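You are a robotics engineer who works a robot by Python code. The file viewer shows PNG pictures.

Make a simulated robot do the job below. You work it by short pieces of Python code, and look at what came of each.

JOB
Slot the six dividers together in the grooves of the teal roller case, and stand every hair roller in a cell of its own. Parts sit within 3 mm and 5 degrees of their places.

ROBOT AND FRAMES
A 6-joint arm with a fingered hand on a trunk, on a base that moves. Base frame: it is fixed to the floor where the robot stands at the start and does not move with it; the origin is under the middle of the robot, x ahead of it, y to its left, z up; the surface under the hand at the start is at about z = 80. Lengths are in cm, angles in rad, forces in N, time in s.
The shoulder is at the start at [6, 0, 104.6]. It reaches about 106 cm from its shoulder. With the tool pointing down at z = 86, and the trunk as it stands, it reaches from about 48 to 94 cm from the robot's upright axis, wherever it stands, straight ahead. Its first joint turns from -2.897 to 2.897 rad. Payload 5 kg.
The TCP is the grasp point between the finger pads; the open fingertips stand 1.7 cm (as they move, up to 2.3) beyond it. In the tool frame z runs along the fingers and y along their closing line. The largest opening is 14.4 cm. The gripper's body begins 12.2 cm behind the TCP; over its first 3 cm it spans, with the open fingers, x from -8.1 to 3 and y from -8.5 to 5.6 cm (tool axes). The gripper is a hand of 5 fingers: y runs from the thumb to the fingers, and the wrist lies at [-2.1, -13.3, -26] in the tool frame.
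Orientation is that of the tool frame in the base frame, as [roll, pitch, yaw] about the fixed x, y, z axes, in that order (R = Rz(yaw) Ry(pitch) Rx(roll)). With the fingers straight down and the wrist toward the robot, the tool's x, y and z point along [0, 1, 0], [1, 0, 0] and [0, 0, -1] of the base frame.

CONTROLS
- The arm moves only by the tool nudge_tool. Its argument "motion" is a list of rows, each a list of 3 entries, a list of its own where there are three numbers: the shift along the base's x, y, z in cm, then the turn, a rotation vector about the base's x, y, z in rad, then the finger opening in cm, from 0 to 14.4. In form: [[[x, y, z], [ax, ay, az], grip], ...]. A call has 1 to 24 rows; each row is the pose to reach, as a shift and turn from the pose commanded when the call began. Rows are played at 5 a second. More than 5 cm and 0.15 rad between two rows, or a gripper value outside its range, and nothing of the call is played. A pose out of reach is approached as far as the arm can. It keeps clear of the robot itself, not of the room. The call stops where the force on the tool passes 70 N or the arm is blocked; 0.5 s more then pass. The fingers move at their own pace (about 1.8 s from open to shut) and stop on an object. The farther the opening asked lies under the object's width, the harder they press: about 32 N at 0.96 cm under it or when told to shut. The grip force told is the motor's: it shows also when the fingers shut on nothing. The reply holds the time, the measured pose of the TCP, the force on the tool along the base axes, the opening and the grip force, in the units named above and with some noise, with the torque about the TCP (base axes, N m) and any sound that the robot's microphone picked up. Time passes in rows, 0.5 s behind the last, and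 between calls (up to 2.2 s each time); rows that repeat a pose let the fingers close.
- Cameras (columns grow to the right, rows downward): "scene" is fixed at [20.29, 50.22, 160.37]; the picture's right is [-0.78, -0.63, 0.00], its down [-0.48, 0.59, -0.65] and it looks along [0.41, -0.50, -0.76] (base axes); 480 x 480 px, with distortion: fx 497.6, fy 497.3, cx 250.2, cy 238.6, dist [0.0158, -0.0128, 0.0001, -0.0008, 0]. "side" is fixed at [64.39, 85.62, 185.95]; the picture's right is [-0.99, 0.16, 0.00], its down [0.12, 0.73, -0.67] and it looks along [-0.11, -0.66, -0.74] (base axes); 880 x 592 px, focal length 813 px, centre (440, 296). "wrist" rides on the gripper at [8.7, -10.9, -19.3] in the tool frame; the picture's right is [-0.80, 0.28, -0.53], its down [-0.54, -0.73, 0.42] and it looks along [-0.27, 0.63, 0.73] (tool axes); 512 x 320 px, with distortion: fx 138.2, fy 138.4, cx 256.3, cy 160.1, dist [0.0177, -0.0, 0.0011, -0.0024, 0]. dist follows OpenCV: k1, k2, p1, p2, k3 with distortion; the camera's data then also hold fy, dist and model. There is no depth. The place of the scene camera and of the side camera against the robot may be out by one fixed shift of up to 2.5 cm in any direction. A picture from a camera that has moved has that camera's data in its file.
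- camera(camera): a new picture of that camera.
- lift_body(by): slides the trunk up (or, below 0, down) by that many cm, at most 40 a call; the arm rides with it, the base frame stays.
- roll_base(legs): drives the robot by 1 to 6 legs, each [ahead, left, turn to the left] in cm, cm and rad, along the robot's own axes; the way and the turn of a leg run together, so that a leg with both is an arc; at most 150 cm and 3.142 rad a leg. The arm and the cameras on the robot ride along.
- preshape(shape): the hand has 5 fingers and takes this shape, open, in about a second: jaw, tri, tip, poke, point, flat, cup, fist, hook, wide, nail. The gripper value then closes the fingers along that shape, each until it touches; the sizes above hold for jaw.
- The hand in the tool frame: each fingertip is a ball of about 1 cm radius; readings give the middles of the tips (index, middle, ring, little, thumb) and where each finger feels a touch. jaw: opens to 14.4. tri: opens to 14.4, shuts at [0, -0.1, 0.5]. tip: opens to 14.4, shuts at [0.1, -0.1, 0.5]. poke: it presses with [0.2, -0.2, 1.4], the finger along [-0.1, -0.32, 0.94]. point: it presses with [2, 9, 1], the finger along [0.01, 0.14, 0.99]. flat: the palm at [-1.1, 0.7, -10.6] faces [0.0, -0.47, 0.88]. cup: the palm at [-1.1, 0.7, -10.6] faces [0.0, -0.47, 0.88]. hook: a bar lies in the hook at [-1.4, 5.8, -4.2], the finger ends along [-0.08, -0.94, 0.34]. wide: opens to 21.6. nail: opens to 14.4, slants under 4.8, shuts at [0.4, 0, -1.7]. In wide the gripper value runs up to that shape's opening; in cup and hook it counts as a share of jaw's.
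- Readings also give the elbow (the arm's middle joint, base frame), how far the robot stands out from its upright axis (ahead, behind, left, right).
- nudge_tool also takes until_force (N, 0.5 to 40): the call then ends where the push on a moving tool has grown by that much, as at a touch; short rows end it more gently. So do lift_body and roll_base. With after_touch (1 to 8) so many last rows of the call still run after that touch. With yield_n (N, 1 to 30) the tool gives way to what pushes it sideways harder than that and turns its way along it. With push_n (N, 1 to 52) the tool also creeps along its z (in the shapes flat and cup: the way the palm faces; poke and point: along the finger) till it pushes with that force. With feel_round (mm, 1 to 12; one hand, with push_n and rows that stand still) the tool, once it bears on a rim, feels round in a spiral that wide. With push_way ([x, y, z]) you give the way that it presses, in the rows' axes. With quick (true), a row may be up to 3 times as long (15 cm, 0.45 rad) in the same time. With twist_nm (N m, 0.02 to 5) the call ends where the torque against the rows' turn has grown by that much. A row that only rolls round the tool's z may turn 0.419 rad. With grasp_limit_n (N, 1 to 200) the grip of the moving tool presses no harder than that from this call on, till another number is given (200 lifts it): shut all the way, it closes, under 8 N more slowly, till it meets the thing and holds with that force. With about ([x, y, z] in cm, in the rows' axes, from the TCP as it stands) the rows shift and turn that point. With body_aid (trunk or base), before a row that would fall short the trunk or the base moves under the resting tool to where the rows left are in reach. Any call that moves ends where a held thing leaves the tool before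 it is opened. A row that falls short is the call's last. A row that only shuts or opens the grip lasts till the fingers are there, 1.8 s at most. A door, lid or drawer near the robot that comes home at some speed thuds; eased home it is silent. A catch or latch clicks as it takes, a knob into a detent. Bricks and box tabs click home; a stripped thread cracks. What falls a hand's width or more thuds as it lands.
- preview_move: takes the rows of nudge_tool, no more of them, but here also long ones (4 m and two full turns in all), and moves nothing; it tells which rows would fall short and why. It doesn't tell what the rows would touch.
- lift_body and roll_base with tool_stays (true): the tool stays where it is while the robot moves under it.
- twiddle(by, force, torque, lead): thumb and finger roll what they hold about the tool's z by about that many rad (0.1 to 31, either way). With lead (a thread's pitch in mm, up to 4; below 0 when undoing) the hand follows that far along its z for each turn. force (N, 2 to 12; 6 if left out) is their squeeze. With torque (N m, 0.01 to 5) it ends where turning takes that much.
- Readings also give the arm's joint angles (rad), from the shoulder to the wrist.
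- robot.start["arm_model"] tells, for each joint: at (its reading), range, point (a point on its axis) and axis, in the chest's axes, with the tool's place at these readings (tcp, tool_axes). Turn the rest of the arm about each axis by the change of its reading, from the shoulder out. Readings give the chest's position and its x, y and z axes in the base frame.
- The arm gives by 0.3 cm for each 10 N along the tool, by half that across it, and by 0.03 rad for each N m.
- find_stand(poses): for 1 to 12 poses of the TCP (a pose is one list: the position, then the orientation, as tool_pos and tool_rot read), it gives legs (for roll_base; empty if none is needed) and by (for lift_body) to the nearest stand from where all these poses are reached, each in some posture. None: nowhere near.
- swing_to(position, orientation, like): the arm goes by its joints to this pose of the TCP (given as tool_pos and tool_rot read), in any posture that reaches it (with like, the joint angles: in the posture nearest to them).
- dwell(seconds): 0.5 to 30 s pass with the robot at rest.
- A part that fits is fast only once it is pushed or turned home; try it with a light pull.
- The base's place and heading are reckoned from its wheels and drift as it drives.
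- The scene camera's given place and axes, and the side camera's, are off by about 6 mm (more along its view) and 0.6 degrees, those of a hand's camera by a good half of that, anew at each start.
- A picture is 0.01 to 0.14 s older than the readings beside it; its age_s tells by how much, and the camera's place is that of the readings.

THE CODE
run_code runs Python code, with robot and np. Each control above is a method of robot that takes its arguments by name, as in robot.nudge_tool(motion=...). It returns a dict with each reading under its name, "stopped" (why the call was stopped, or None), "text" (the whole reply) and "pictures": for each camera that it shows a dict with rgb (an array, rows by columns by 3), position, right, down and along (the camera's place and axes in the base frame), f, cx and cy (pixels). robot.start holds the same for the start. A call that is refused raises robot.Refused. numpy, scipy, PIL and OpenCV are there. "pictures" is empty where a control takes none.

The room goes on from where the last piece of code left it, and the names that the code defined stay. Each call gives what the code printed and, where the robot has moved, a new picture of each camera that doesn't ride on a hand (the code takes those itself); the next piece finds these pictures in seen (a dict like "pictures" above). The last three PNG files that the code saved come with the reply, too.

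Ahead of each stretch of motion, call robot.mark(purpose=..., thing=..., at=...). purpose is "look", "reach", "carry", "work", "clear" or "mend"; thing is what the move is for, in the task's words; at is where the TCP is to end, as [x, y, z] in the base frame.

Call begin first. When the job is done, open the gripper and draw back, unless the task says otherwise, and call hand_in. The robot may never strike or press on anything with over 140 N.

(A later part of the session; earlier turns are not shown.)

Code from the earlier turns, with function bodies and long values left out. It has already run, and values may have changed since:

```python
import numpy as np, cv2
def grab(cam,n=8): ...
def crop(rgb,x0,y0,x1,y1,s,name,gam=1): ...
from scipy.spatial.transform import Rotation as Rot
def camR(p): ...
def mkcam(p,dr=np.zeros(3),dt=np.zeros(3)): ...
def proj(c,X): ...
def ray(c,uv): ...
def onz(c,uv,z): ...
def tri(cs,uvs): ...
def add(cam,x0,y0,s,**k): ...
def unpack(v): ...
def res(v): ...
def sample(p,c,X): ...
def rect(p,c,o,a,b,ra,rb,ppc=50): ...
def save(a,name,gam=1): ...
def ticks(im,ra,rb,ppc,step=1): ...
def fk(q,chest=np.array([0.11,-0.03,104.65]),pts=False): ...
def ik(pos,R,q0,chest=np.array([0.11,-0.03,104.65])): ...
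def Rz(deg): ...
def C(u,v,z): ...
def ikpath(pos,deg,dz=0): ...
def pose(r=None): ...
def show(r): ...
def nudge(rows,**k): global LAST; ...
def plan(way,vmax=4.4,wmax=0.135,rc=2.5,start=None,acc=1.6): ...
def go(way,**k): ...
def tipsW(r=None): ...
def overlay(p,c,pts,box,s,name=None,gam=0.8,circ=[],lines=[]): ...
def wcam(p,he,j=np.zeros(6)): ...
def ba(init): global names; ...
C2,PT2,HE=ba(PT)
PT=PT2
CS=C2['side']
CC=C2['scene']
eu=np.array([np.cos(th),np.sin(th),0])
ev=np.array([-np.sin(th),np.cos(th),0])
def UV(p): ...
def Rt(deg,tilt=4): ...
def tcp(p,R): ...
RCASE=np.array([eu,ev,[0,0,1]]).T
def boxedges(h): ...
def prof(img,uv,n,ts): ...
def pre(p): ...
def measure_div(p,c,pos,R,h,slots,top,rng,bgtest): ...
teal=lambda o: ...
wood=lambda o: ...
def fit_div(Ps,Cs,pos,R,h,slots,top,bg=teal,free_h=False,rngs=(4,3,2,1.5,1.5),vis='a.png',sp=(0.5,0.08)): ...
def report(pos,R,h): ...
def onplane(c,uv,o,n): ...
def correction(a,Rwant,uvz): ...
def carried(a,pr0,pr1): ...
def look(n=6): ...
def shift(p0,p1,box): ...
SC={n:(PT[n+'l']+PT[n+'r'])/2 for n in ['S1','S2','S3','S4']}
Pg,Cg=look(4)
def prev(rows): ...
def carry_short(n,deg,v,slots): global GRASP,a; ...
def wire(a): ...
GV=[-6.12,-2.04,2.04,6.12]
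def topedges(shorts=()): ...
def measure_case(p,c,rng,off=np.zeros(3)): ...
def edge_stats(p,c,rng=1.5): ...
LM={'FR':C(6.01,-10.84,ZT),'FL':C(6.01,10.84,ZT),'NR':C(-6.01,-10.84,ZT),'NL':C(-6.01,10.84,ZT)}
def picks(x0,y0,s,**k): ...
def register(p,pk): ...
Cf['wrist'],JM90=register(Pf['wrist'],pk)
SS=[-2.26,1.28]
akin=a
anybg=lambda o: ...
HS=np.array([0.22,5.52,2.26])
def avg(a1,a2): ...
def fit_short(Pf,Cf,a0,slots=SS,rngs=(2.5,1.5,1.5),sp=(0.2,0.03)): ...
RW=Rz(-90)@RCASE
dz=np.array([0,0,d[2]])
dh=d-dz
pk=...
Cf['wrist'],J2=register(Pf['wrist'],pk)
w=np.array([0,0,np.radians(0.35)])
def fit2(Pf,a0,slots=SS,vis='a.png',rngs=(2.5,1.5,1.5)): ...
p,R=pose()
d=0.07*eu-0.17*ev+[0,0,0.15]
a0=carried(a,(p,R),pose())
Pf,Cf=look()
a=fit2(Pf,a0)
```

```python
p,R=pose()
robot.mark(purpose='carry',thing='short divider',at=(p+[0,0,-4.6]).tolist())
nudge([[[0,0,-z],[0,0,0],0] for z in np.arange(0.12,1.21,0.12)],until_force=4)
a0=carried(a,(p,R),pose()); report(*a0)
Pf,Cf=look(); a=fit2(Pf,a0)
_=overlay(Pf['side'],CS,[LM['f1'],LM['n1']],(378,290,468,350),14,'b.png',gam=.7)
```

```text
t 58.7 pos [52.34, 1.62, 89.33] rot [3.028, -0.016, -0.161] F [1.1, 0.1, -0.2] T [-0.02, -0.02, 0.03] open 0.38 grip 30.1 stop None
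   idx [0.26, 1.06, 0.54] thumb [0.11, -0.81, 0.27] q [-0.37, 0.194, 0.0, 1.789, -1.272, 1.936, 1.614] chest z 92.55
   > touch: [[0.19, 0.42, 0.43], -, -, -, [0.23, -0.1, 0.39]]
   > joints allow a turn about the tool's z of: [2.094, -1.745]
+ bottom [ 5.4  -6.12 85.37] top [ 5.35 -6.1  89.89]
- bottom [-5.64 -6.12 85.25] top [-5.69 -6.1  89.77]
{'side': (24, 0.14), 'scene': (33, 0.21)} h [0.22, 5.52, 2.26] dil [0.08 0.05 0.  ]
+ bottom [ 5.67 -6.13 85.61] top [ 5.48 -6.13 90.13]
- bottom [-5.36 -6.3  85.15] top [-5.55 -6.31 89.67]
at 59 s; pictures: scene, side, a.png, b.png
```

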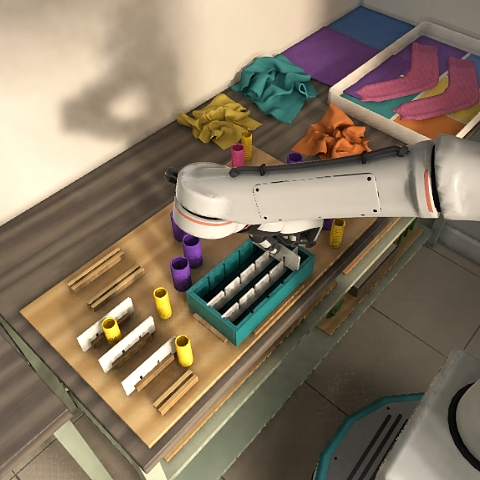

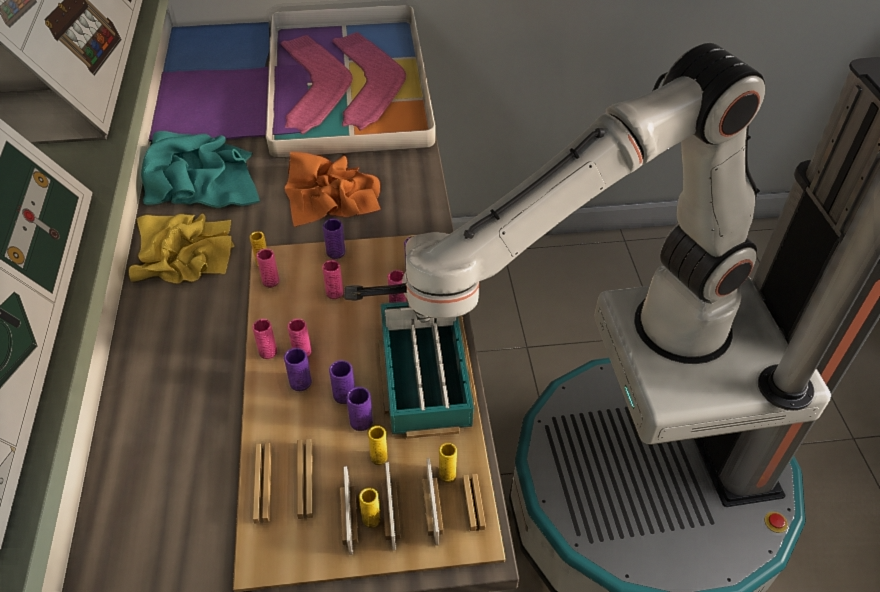

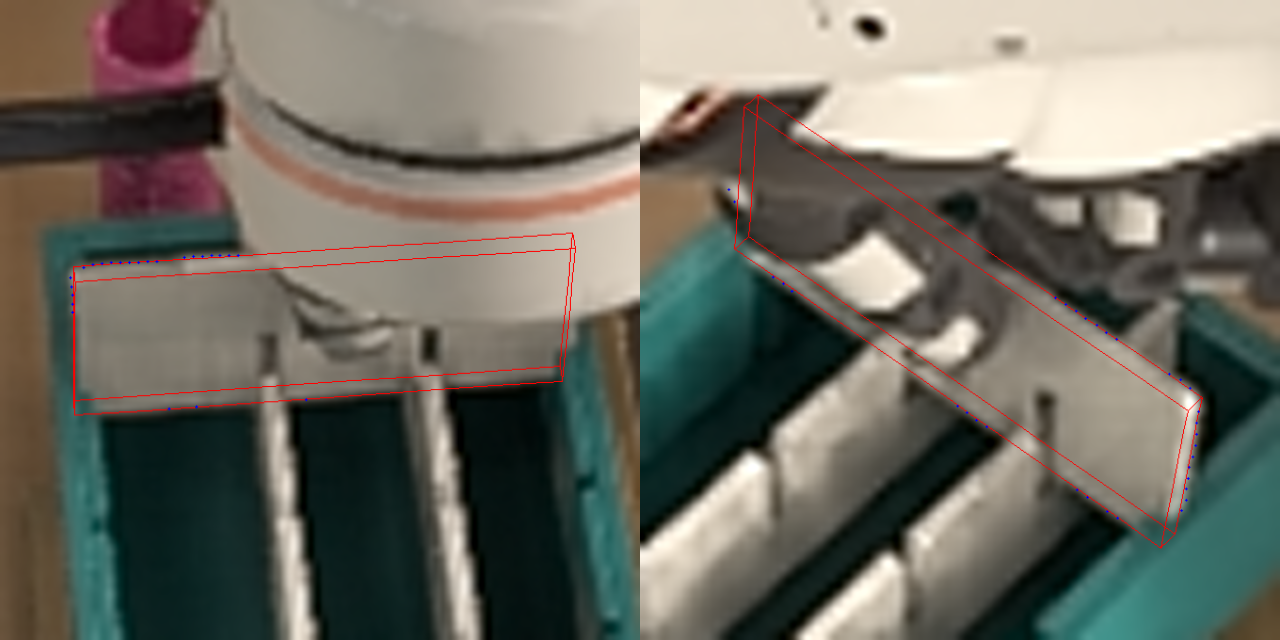

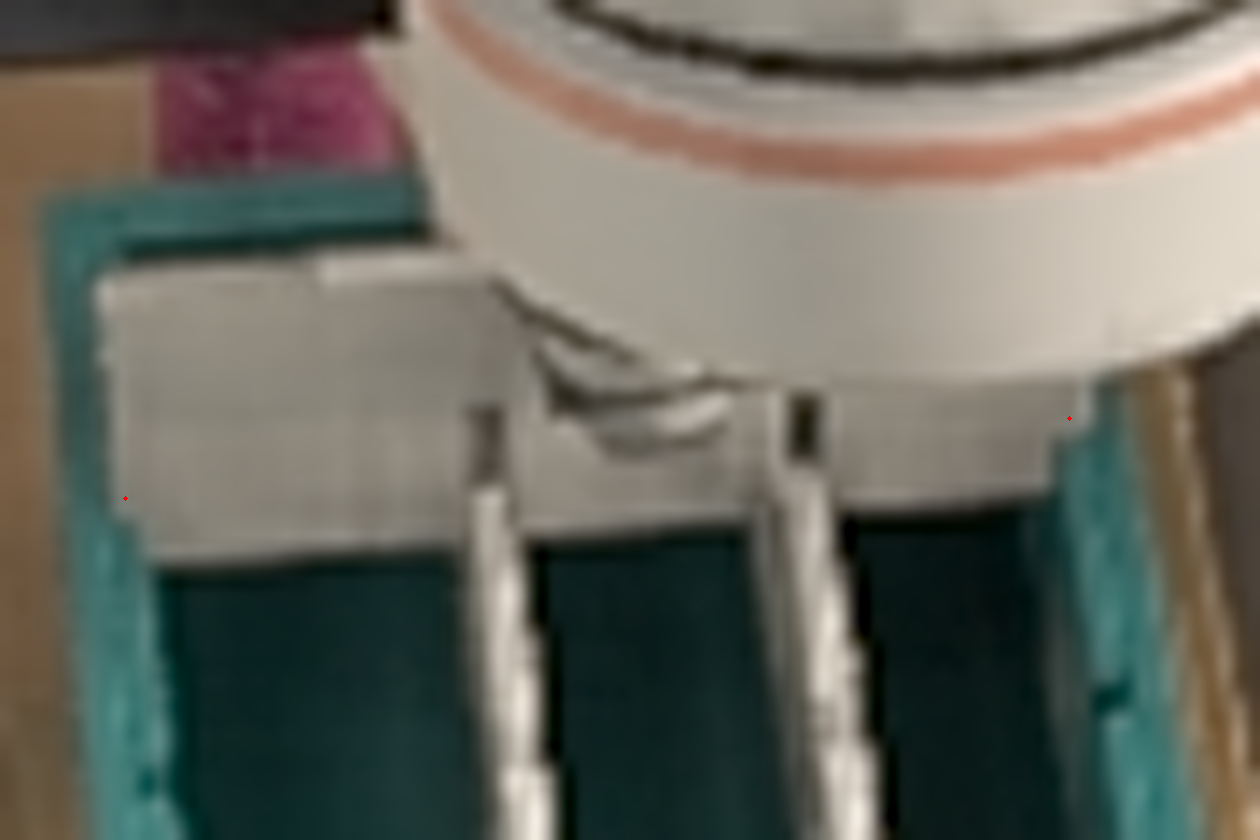

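```python
p,R=pose()
zs=list(np.arange(0.3,3.01,0.3))+[3.2,3.4,3.6,3.8,4.0]
nudge([[[0,0,-z],[0,0,0],0] for z in zs],until_force=5)
Pf,Cf=look(3)
overlay(Pf['scene'],CC,[LM['f1'],LM['n1']],(235,210,325,300),11,'a.png',gam=.7)
_=overlay(Pf['wrist'],Cf['wrist'],[],(180,140,290,250),10,'c.png',gam=.7)
```

```text
t 62.0 pos [52.43, 1.76, 86.06] rot [3.026, -0.018, -0.162] F [1.7, 1.4, 0.3] T [0.01, 0.01, -0.01] open 0.35 grip 29.5 stop stopped in row 14: the force on the tool changed by as much as was asked; the commanded pose now lies on the row's line, as far along as the tool got
   idx [0.26, 1.06, 0.54] thumb [0.07, -1.01, 0.36] q [-0.37, 0.227, 0.0, 1.833, -1.23, 1.85, 1.703] chest z 92.55
   > touch: [[0.25, 0.31, 0.4], -, -, -, [0.14, -0.07, 0.36]]
   > joints allow a turn about the tool's z of: [1.92, -1.571]
   > stopped in row 14: the force on the tool changed by as much as was asked; the commanded pose now lies on the row's line, as far along as the tool got
at 62 s; pictures: scene, side, a.png, c.png
```

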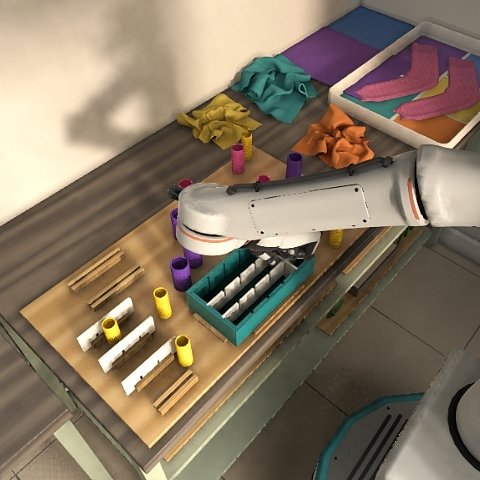

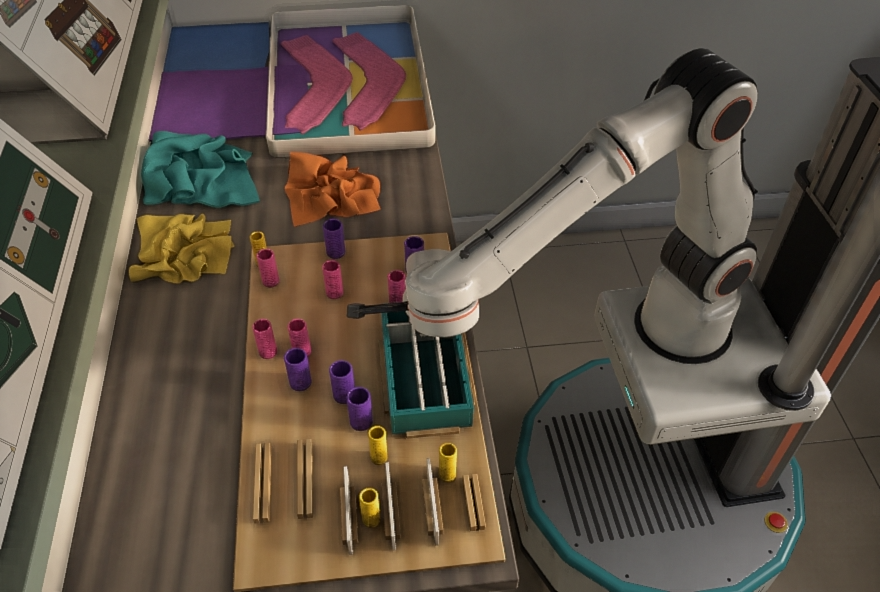

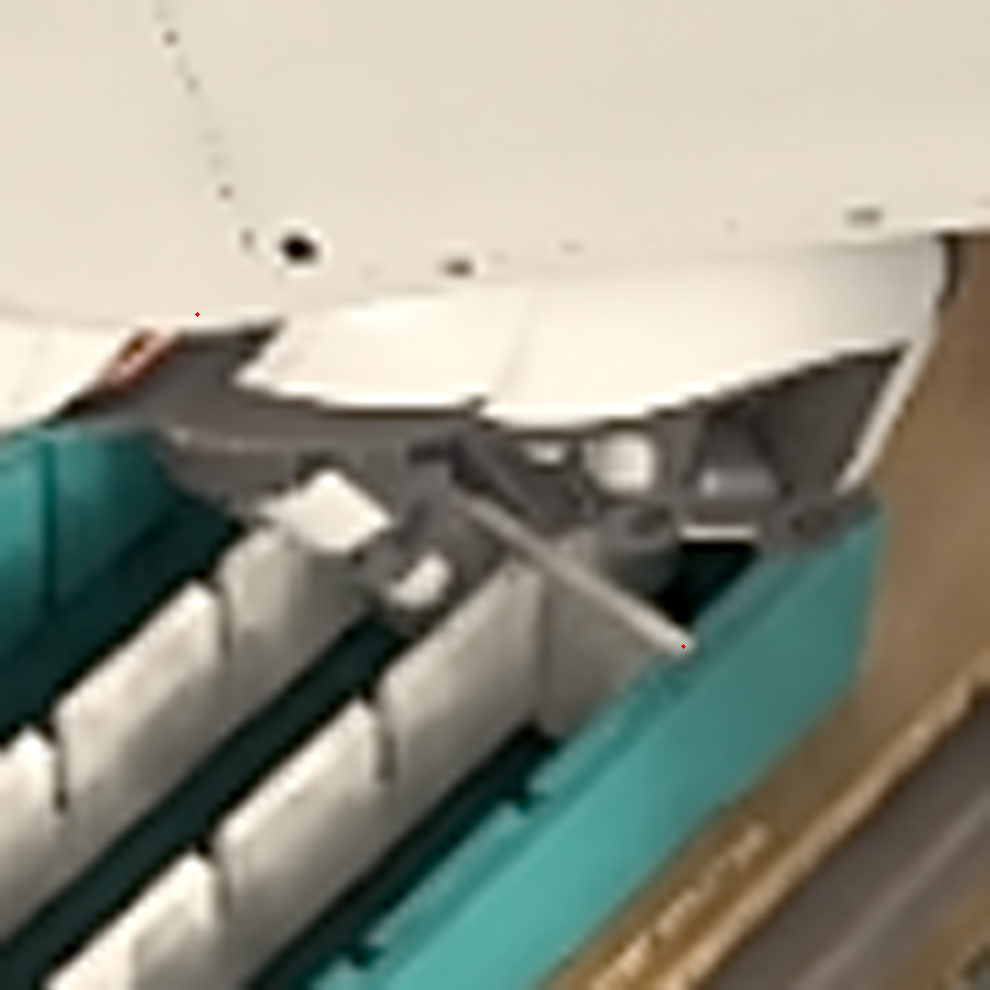

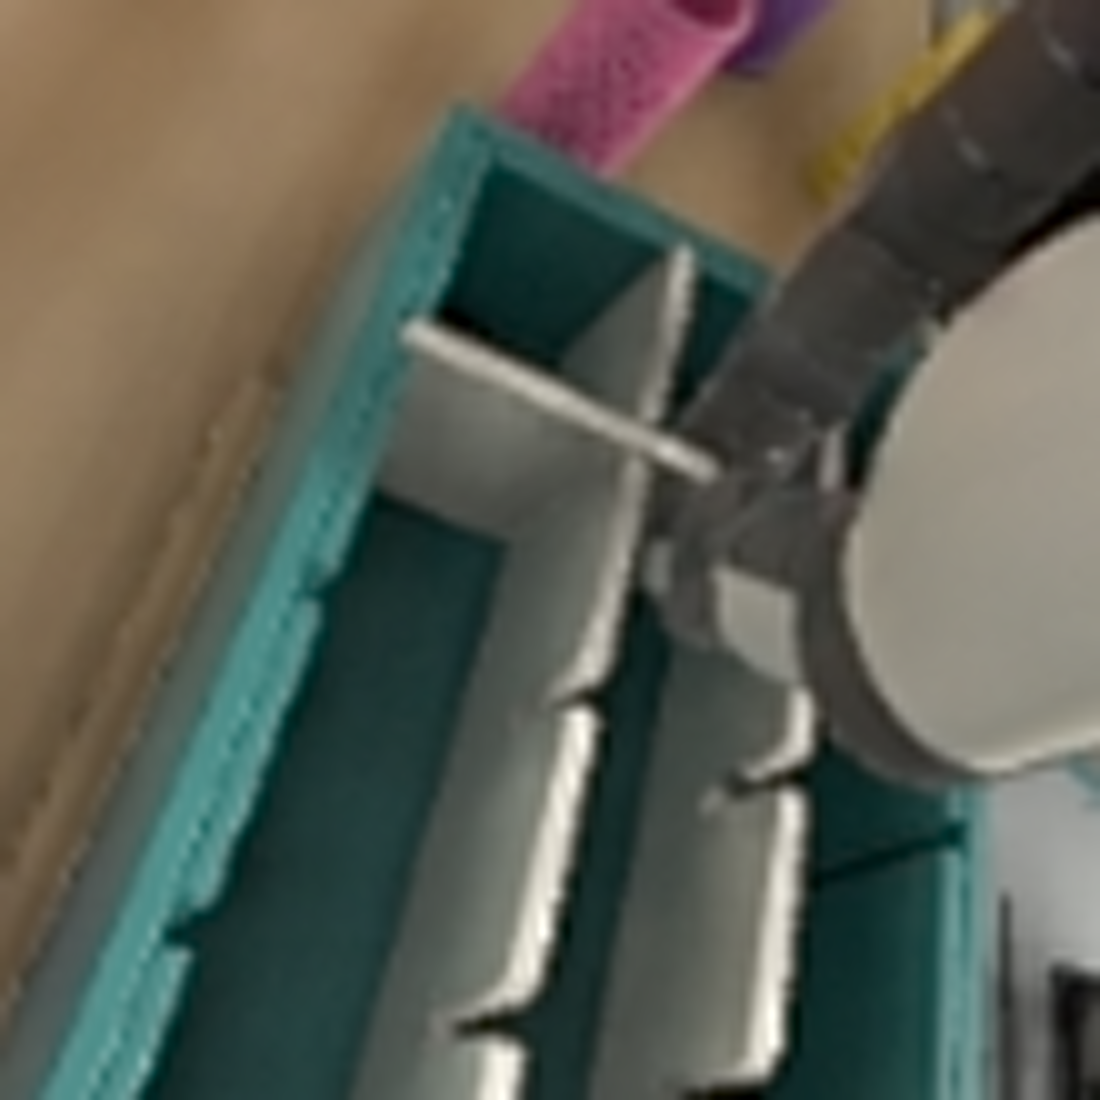

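```python
def fetch_short(n,off,yaw,op=1.9):
    global Pg,Cg
    p,R=pose()
    robot.mark(purpose='clear',thing='short divider',at=(p+[0,0,5]).tolist())
    nudge([[[0,0,0.03],[0,0,0],0.9]])
    RG=Rt(yaw,6); pin=SC[n]+off*ev; pin[2]=84.95; g=tcp(pin,RG); print(g)
    p,R=pose()
    rows=plan([(p+[0,0,3],None,0.9),(p+[0,0.5,6],None,1.2),(g+[0,-0.5,7],RG,op),(g+[0,0,4.5],RG,op),(g,RG,op)],vmax=4.2,acc=1.2,rc=1.5)
    if not prev(rows): return
    robot.mark(purpose='reach',thing='short divider',at=g.tolist())
    nudge(rows)
    Pg,Cg=look(3)
    tw=tipsW(); print(UV(tw[0]),UV(tw[4]),UV(pin)); circ=[(tw[0],1),(tw[4],1)]
    m=proj(CS,pin).astype(int)
    overlay(Pg['side'],CS,list(PT.values()),(m[0]-70,m[1]-70,m[0]+70,m[1]+70),6,'a.png',circ=circ)
    overlay(Pg['wrist'],Cg['wrist'],list(PT.values()),(150,120,330,260),6,'b.png',circ=circ)
fetch_short('S2',0.5,-7)
_=overlay(Pg['scene'],CC,[],(175,205,335,355),6,'c.png')
```

```text
t 63.1 pos [52.39, 1.69, 86.03] rot [3.028, -0.018, -0.161] F [0.0, 0.2, -0.2] T [-0.01, 0.0, 0.0] open 0.84 grip 0.0 stop None
   idx [0.3, 1.18, 0.55] thumb [0.11, -1.27, 0.31] q [-0.37, 0.225, 0.0, 1.836, -1.23, 1.85, 1.705] chest z 92.55
   > touch: [-, -, -, -, [0.37, -0.21, 0.46]]
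   > joints allow a turn about the tool's z of: [1.92, -1.571]
[55.91 31.57 85.44]
every row is in reach
t 67.1 pos [56.05, 31.51, 85.55] rot [3.036, -0.001, 1.404] F [-0.4, 0.3, 0.4] T [0.0, -0.01, -0.01] open 1.8 grip 0.1 stop None
   idx [0.15, 1.86, 0.63] thumb [0.03, -2.03, 0.42] q [-0.756, 0.145, 0.0, 1.946, -1.136, 0.892, 1.276] chest z 92.55
   > joints allow a turn about the tool's z of: [3.142, -0.524]
[ 3.55 23.69 85.12] [-0.32 24.06 84.92] [ 1.45 24.   84.95]
at 67 s; pictures: scene, side, a.png, b.png, c.png
```

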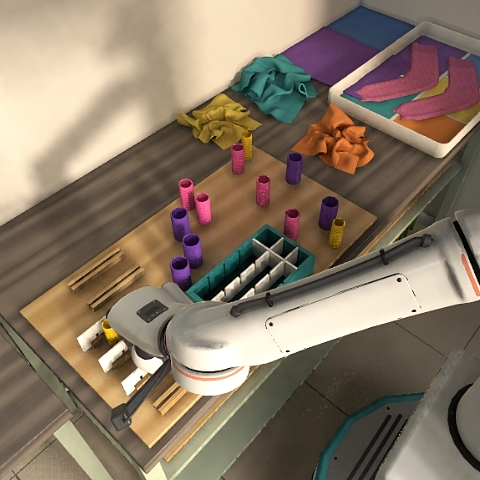

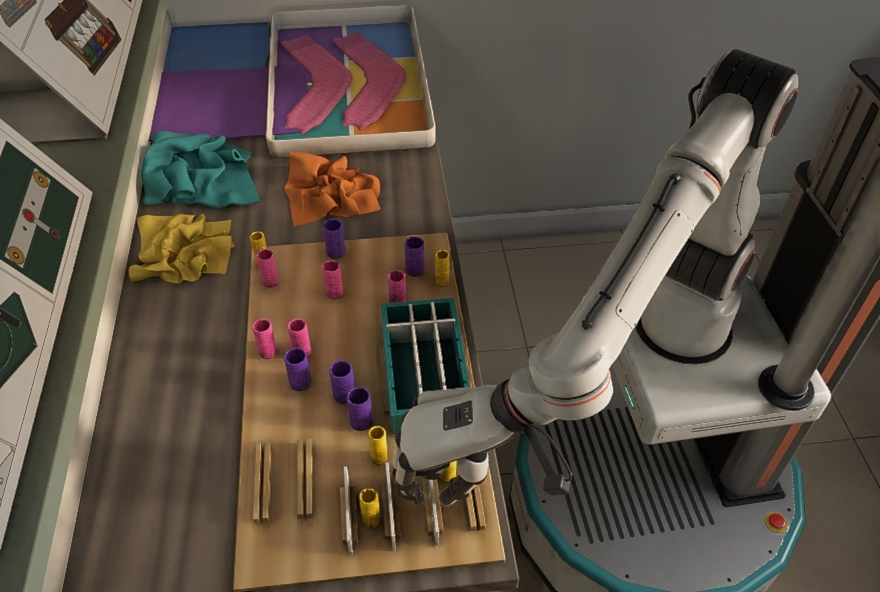

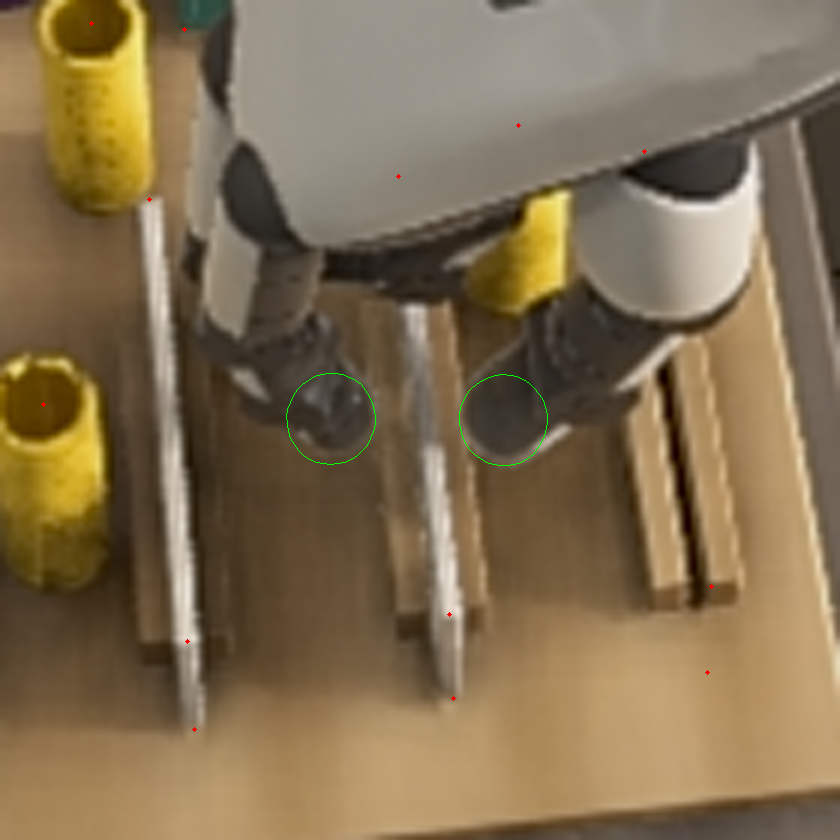

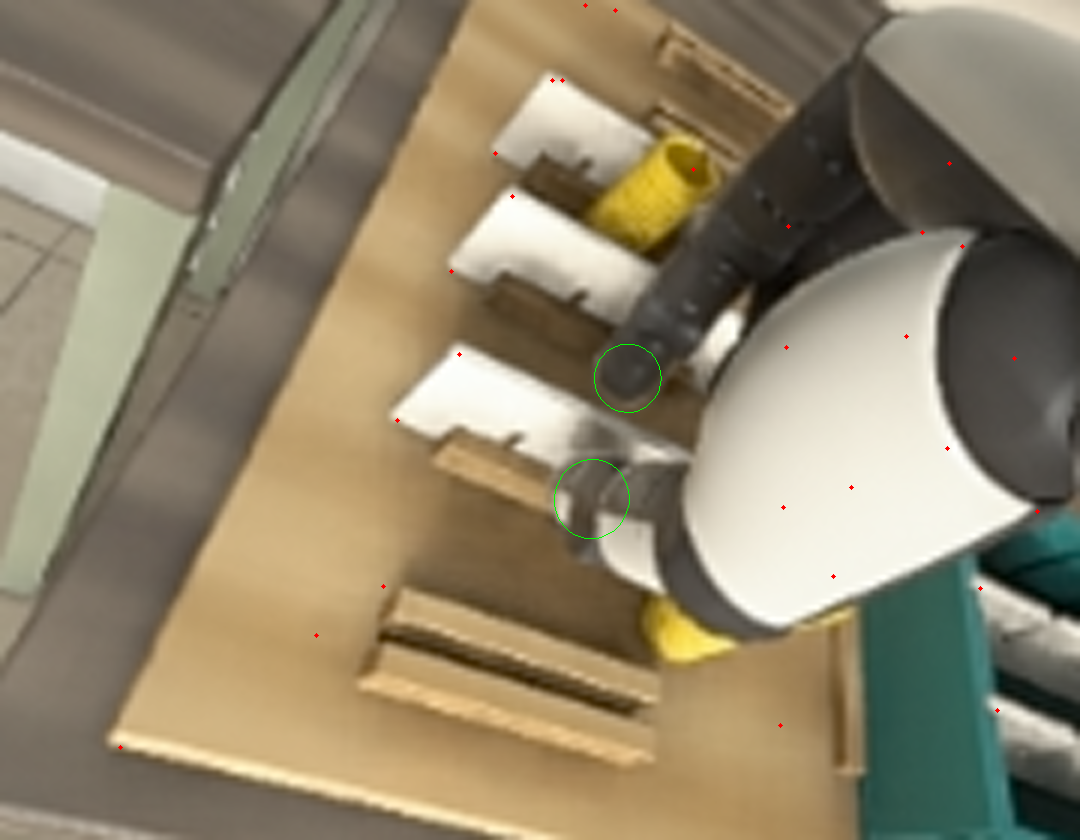

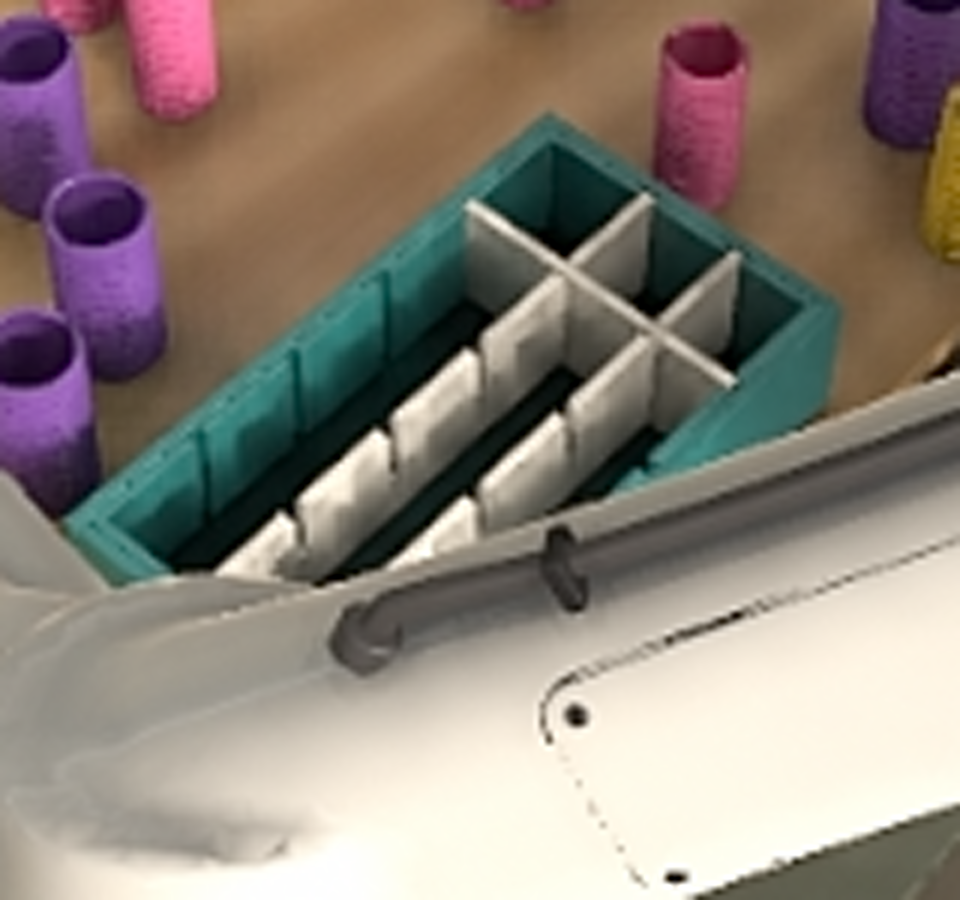

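```python
d=-0.12*eu+[0,0,-0.12]
nudge([[d,[0,0,0],1.9],[d,[0,0,0],0]],grasp_limit_n=30)
carry_short('S2',90,GV[2],None)
akin=a; SS2=[-1.28,2.26]
Pf,Cf=look()
def vis3(Pf,Cf,a,v):
    m=proj(CS,C(0,v,88.5)).astype(int); overlay(Pf['side'],CS,list(LM.values()),(m[0]-48,m[1]-35,m[0]+48,m[1]+35),12,'b.png',gam=.7)
    overlay(Pf['wrist'],Cf['wrist'],list(LM.values()),(170,140,310,260),8,'c.png',lines=wire(a),gam=.7)
a=fit_div(Pf,{'side':CS,'scene':CC},akin[0],akin[1],HS,SS2,False,bg=anybg,rngs=(3,2,1.5,1.5),sp=(0.2,0.03)); report(*a)
vis3(Pf,Cf,a,GV[2])
```

```text
t 68.4 pos [55.98, 31.55, 85.43] rot [3.038, -0.001, 1.403] F [0.6, -0.2, -0.5] T [-0.04, 0.0, -0.01] open 0.0 grip 30.3 stop None
   idx [0.15, 0.64, 0.58] thumb [0.05, -1.17, 0.42] q [-0.757, 0.145, 0.0, 1.951, -1.138, 0.89, 1.281] chest z 92.55
   > touch: [[0.11, 0.07, 0.7], -, -, -, [0.09, -0.34, 0.5]]
   > joints allow a turn about the tool's z of: [3.142, -0.524]
19
every row is in reach
t 72.7 pos [53.11, 10.05, 91.72] rot [3.037, -0.007, 2.973] F [0.5, -0.2, 0.3] T [0.01, 0.0, -0.01] open 0.0 grip 30.2 stop None
   idx [0.25, 0.66, 0.64] thumb [0.01, -0.98, 0.36] q [0.133, 0.096, 0.0, 1.845, 0.346, 1.525, -2.248] chest z 92.51
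   > touch: [[0.18, 0.08, 0.58], -, -, -, [0.1, -0.26, 0.49]]
   > joints allow a turn about the tool's z of: [1.047, -0.698]
+ bottom [-5.63  2.11 87.47] top [-5.61  2.11 91.99]
- bottom [ 5.41  2.11 87.41] top [ 5.43  2.1  91.93]
{'side': (96, 0.18), 'scene': (38, 0.25)} h [0.22, 5.52, 2.26] dil [0.17 0.03 0.  ]
+ bottom [-5.65  2.08 87.86] top [-5.54  2.3  92.37]
- bottom [ 5.39  2.24 87.6 ] top [ 5.49  2.46 92.11]
at 73 s; pictures: scene, side, a.png, b.png, c.png
```

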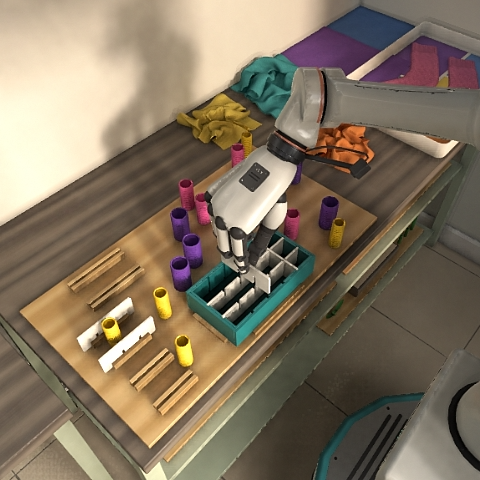

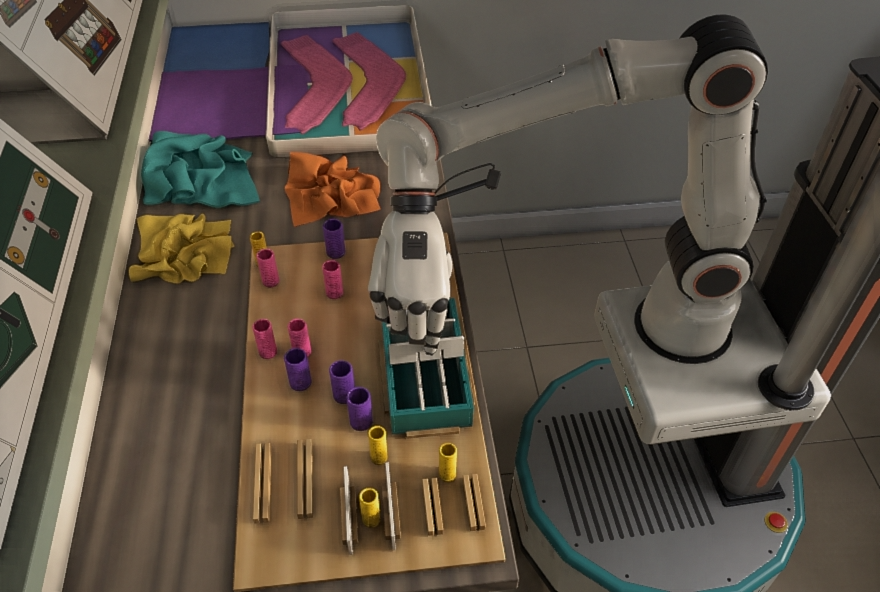

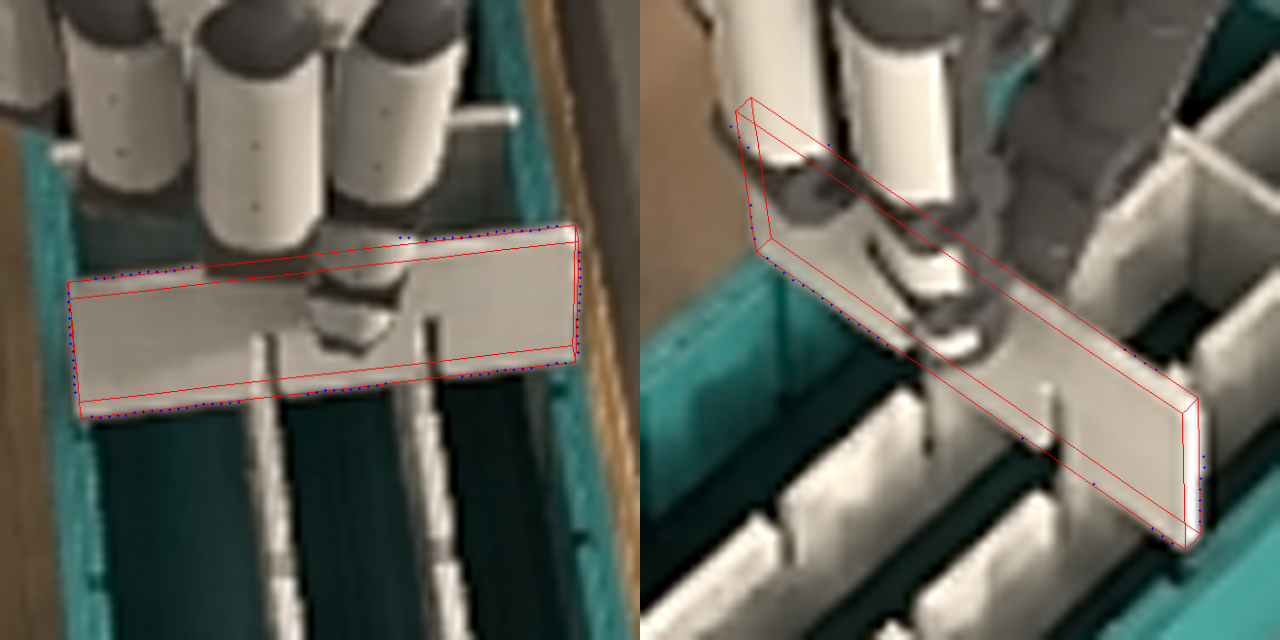

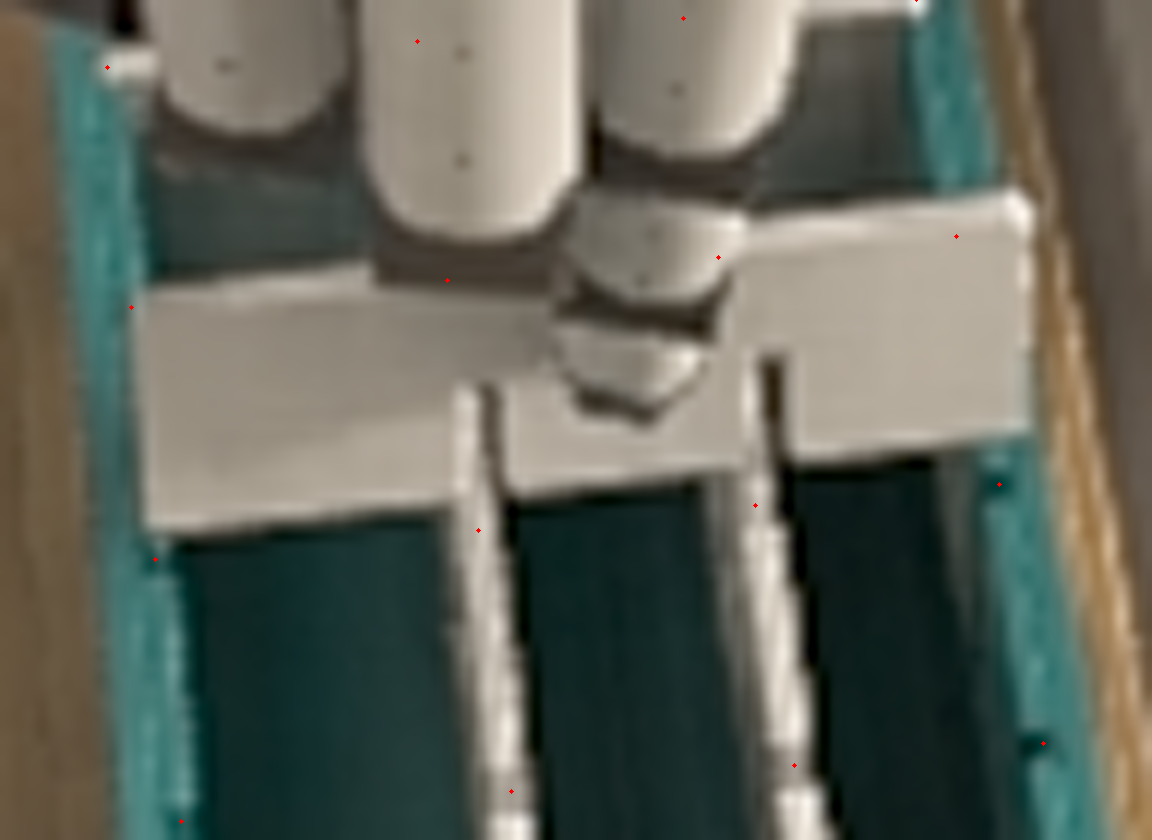

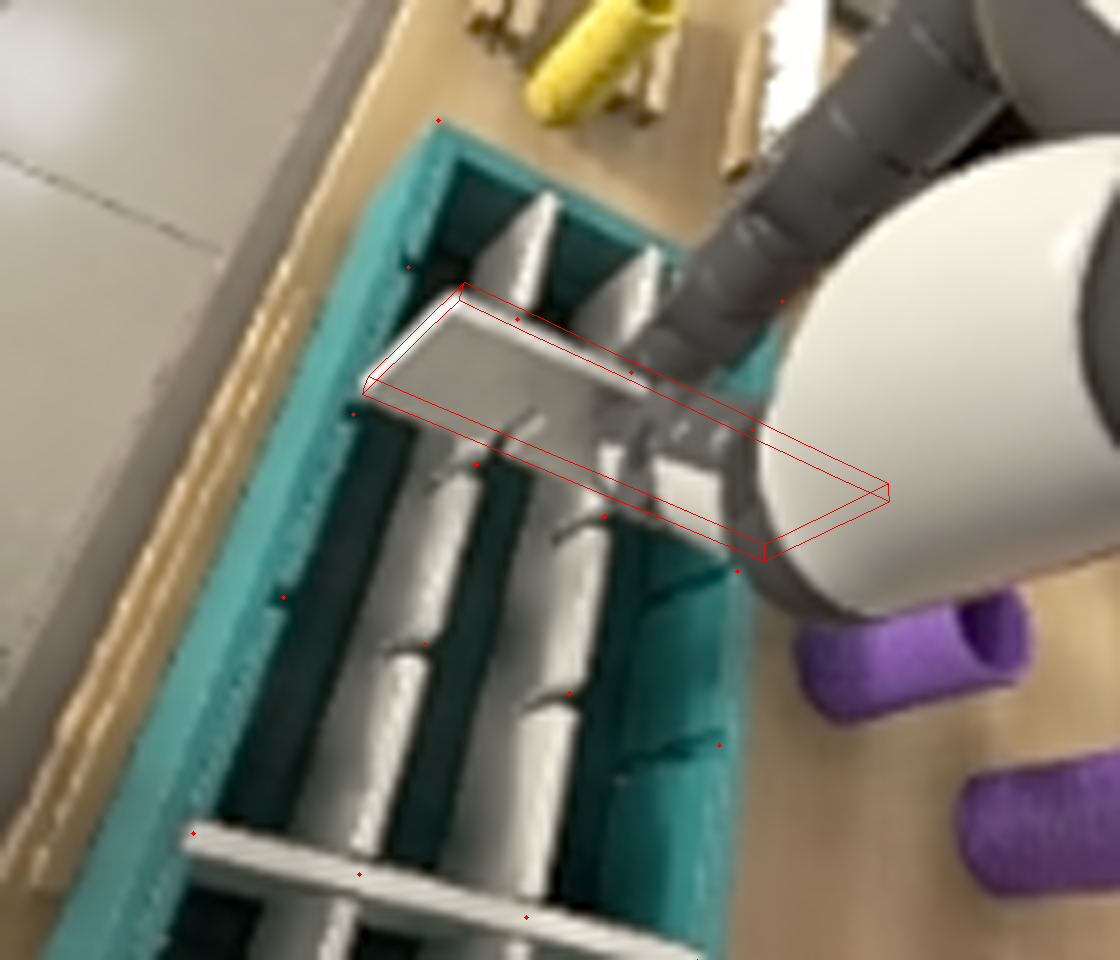

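```python
pk=picks(170,140,8,NL=(438,121),n4=(405,266),n2=(279,600),N2=(420,648),F2=(565,697),N1=(357,877),F1=(524,920),f2=(714,745),n1=(195,838),F3=(598,518),N3=(475,465))
Cf['wrist'],JP90=register(Pf['wrist'],pk)
a=fit_div(Pf,Cf,akin[0],akin[1],HS,SS2,False,bg=anybg,rngs=(3,2,1.5,1.5),sp=(0.2,0.03)); report(*a)
a_=fit_div(Pf,Cf,akin[0],akin[1],HS,SS2,False,bg=anybg,rngs=(3,2,1.5,1.5),sp=(0.2,0.03),free_h=True,vis=None); report(*a_)
print(Rot.from_matrix(RCASE.T@a[1]@(Rz(90)@RCASE).T@RCASE).as_rotvec(degrees=True))
```

```text
reg [-0.06 -0.17 -0.11] [-0.06  0.09  0.04] rms 0.23
{'side': (96, 0.21), 'scene': (41, 0.29), 'wrist': (26, 0.41)} h [0.22, 5.52, 2.26] dil [0.12 0.02 0.04]
+ bottom [-5.67  2.07 87.81] top [-5.55  2.25 92.32]
- bottom [ 5.37  2.2  87.53] top [ 5.48  2.39 92.04]
{'side': (98, 0.18), 'scene': (40, 0.29), 'wrist': (26, 0.28)} h [0.22, 5.568, 2.227] dil [-0.   -0.03  0.04]
+ bottom [-5.71  2.1  87.83] top [-5.59  2.2  92.28]
- bottom [ 5.42  2.21 87.52] top [ 5.55  2.31 91.97]
[-2.29  1.43  0.73]
at 73 s; pictures: a.png
```

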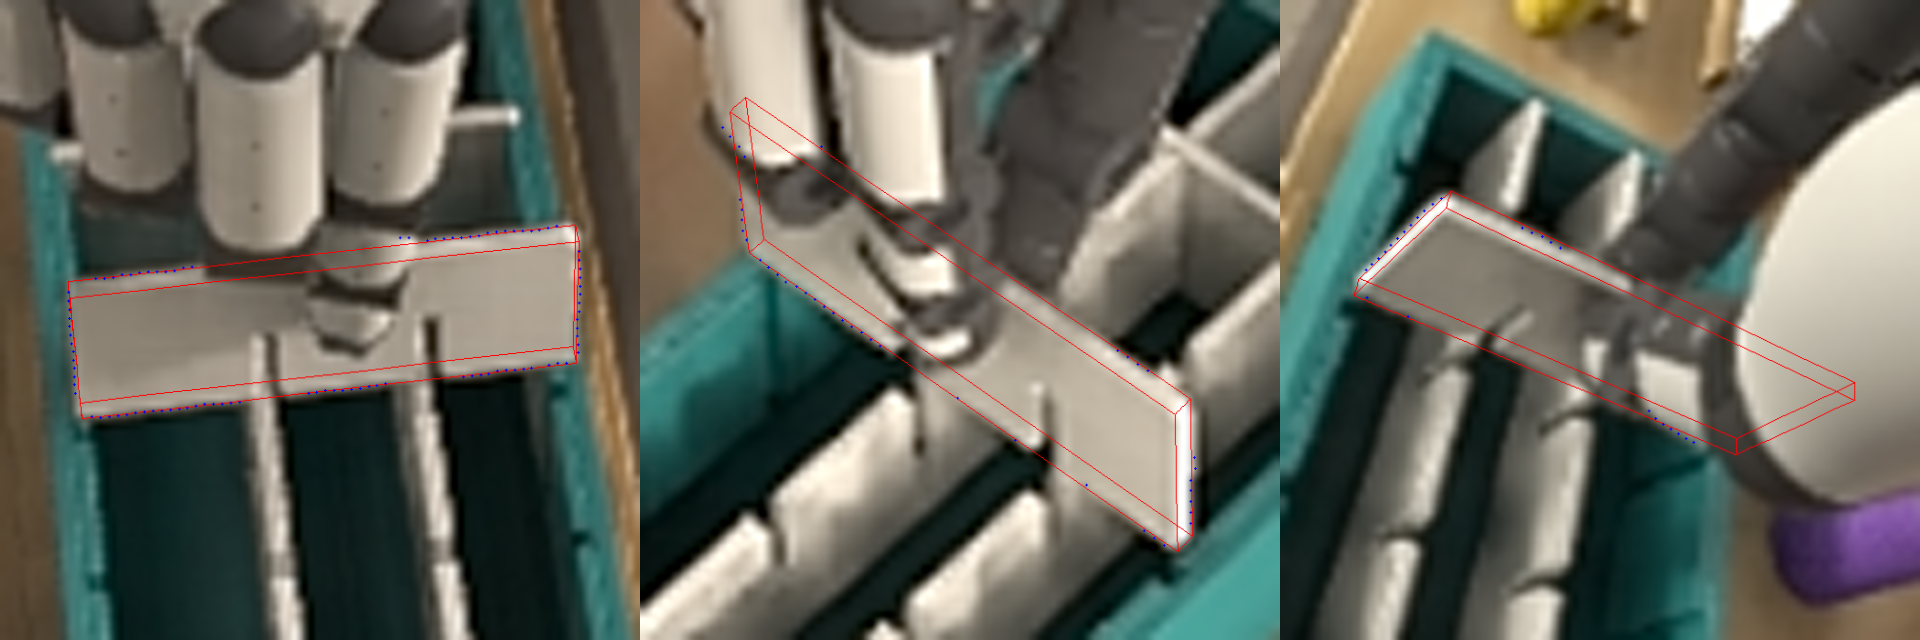

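```python
a=avg(a,(a_[0],a_[1],HS))
def trim(a,RW,v,z=86.9):
    p,R=pose(); d,w=correction(a,RW,(0,v,z)); print(d,np.degrees(w))
    dz=np.array([0,0,d[2]]); dh=d-dz
    robot.mark(purpose='carry',thing='short divider',at=(p+d+[0,0,-4.9]).tolist())
    nudge([[dh*.7+dz*.05,w*.7,0]]+[[dh+dz*k,w,0] for k in (.15,.35,.55,.75,.9,1)])
    a0=carried(a,(p,R),pose()); report(*a0); return a0
a0=trim(a,Rz(90)@RCASE,GV[2])
Pf,Cf=look(); Cf['wrist']=wcam(Pf['wrist'],HE,JP90); a=fit_short(Pf,Cf,a0,SS2,sp=(0.15,0.015))
vis3(Pf,Cf,a,GV[2])
```

```text
[ 0.03 -0.23 -0.76] [ 1.69 -1.59 -0.65]
t 74.3 pos [53.06, 9.66, 90.94] rot [3.001, 0.015, 2.963] F [0.5, 0.1, -0.8] T [0.0, 0.01, 0.0] open 0.0 grip 30.1 stop None
   idx [0.25, 0.66, 0.64] thumb [0.01, -0.98, 0.36] q [0.157, 0.091, 0.0, 1.887, 0.4, 1.501, -2.3] chest z 92.51
   > touch: [[0.18, 0.12, 0.61], -, -, -, [0.09, -0.33, 0.52]]
   > joints allow a turn about the tool's z of: [1.047, -0.698]
+ bottom [-5.59  1.88 86.88] top [-5.59  1.87 91.4 ]
- bottom [ 5.45  1.89 86.88] top [ 5.45  1.88 91.4 ]
{'side': (97, 0.23), 'scene': (40, 0.14)} h [0.22, 5.52, 2.26] dil [0.1  0.03 0.  ]
+ bottom [-5.52  2.02 86.93] top [-5.51  2.06 91.45]
- bottom [ 5.52  2.   86.91] top [ 5.53  2.04 91.43]
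{'side': (97, 0.25), 'scene': (42, 0.2), 'wrist': (24, 0.5)} h [0.22, 5.52, 2.26] dil [0.06 0.02 0.31]
+ bottom [-5.53  2.01 86.91] top [-5.52  2.03 91.43]
- bottom [ 5.51  2.   86.89] top [ 5.52  2.02 91.41]
at 74 s; pictures: scene, side, a.png, b.png, c.png
```

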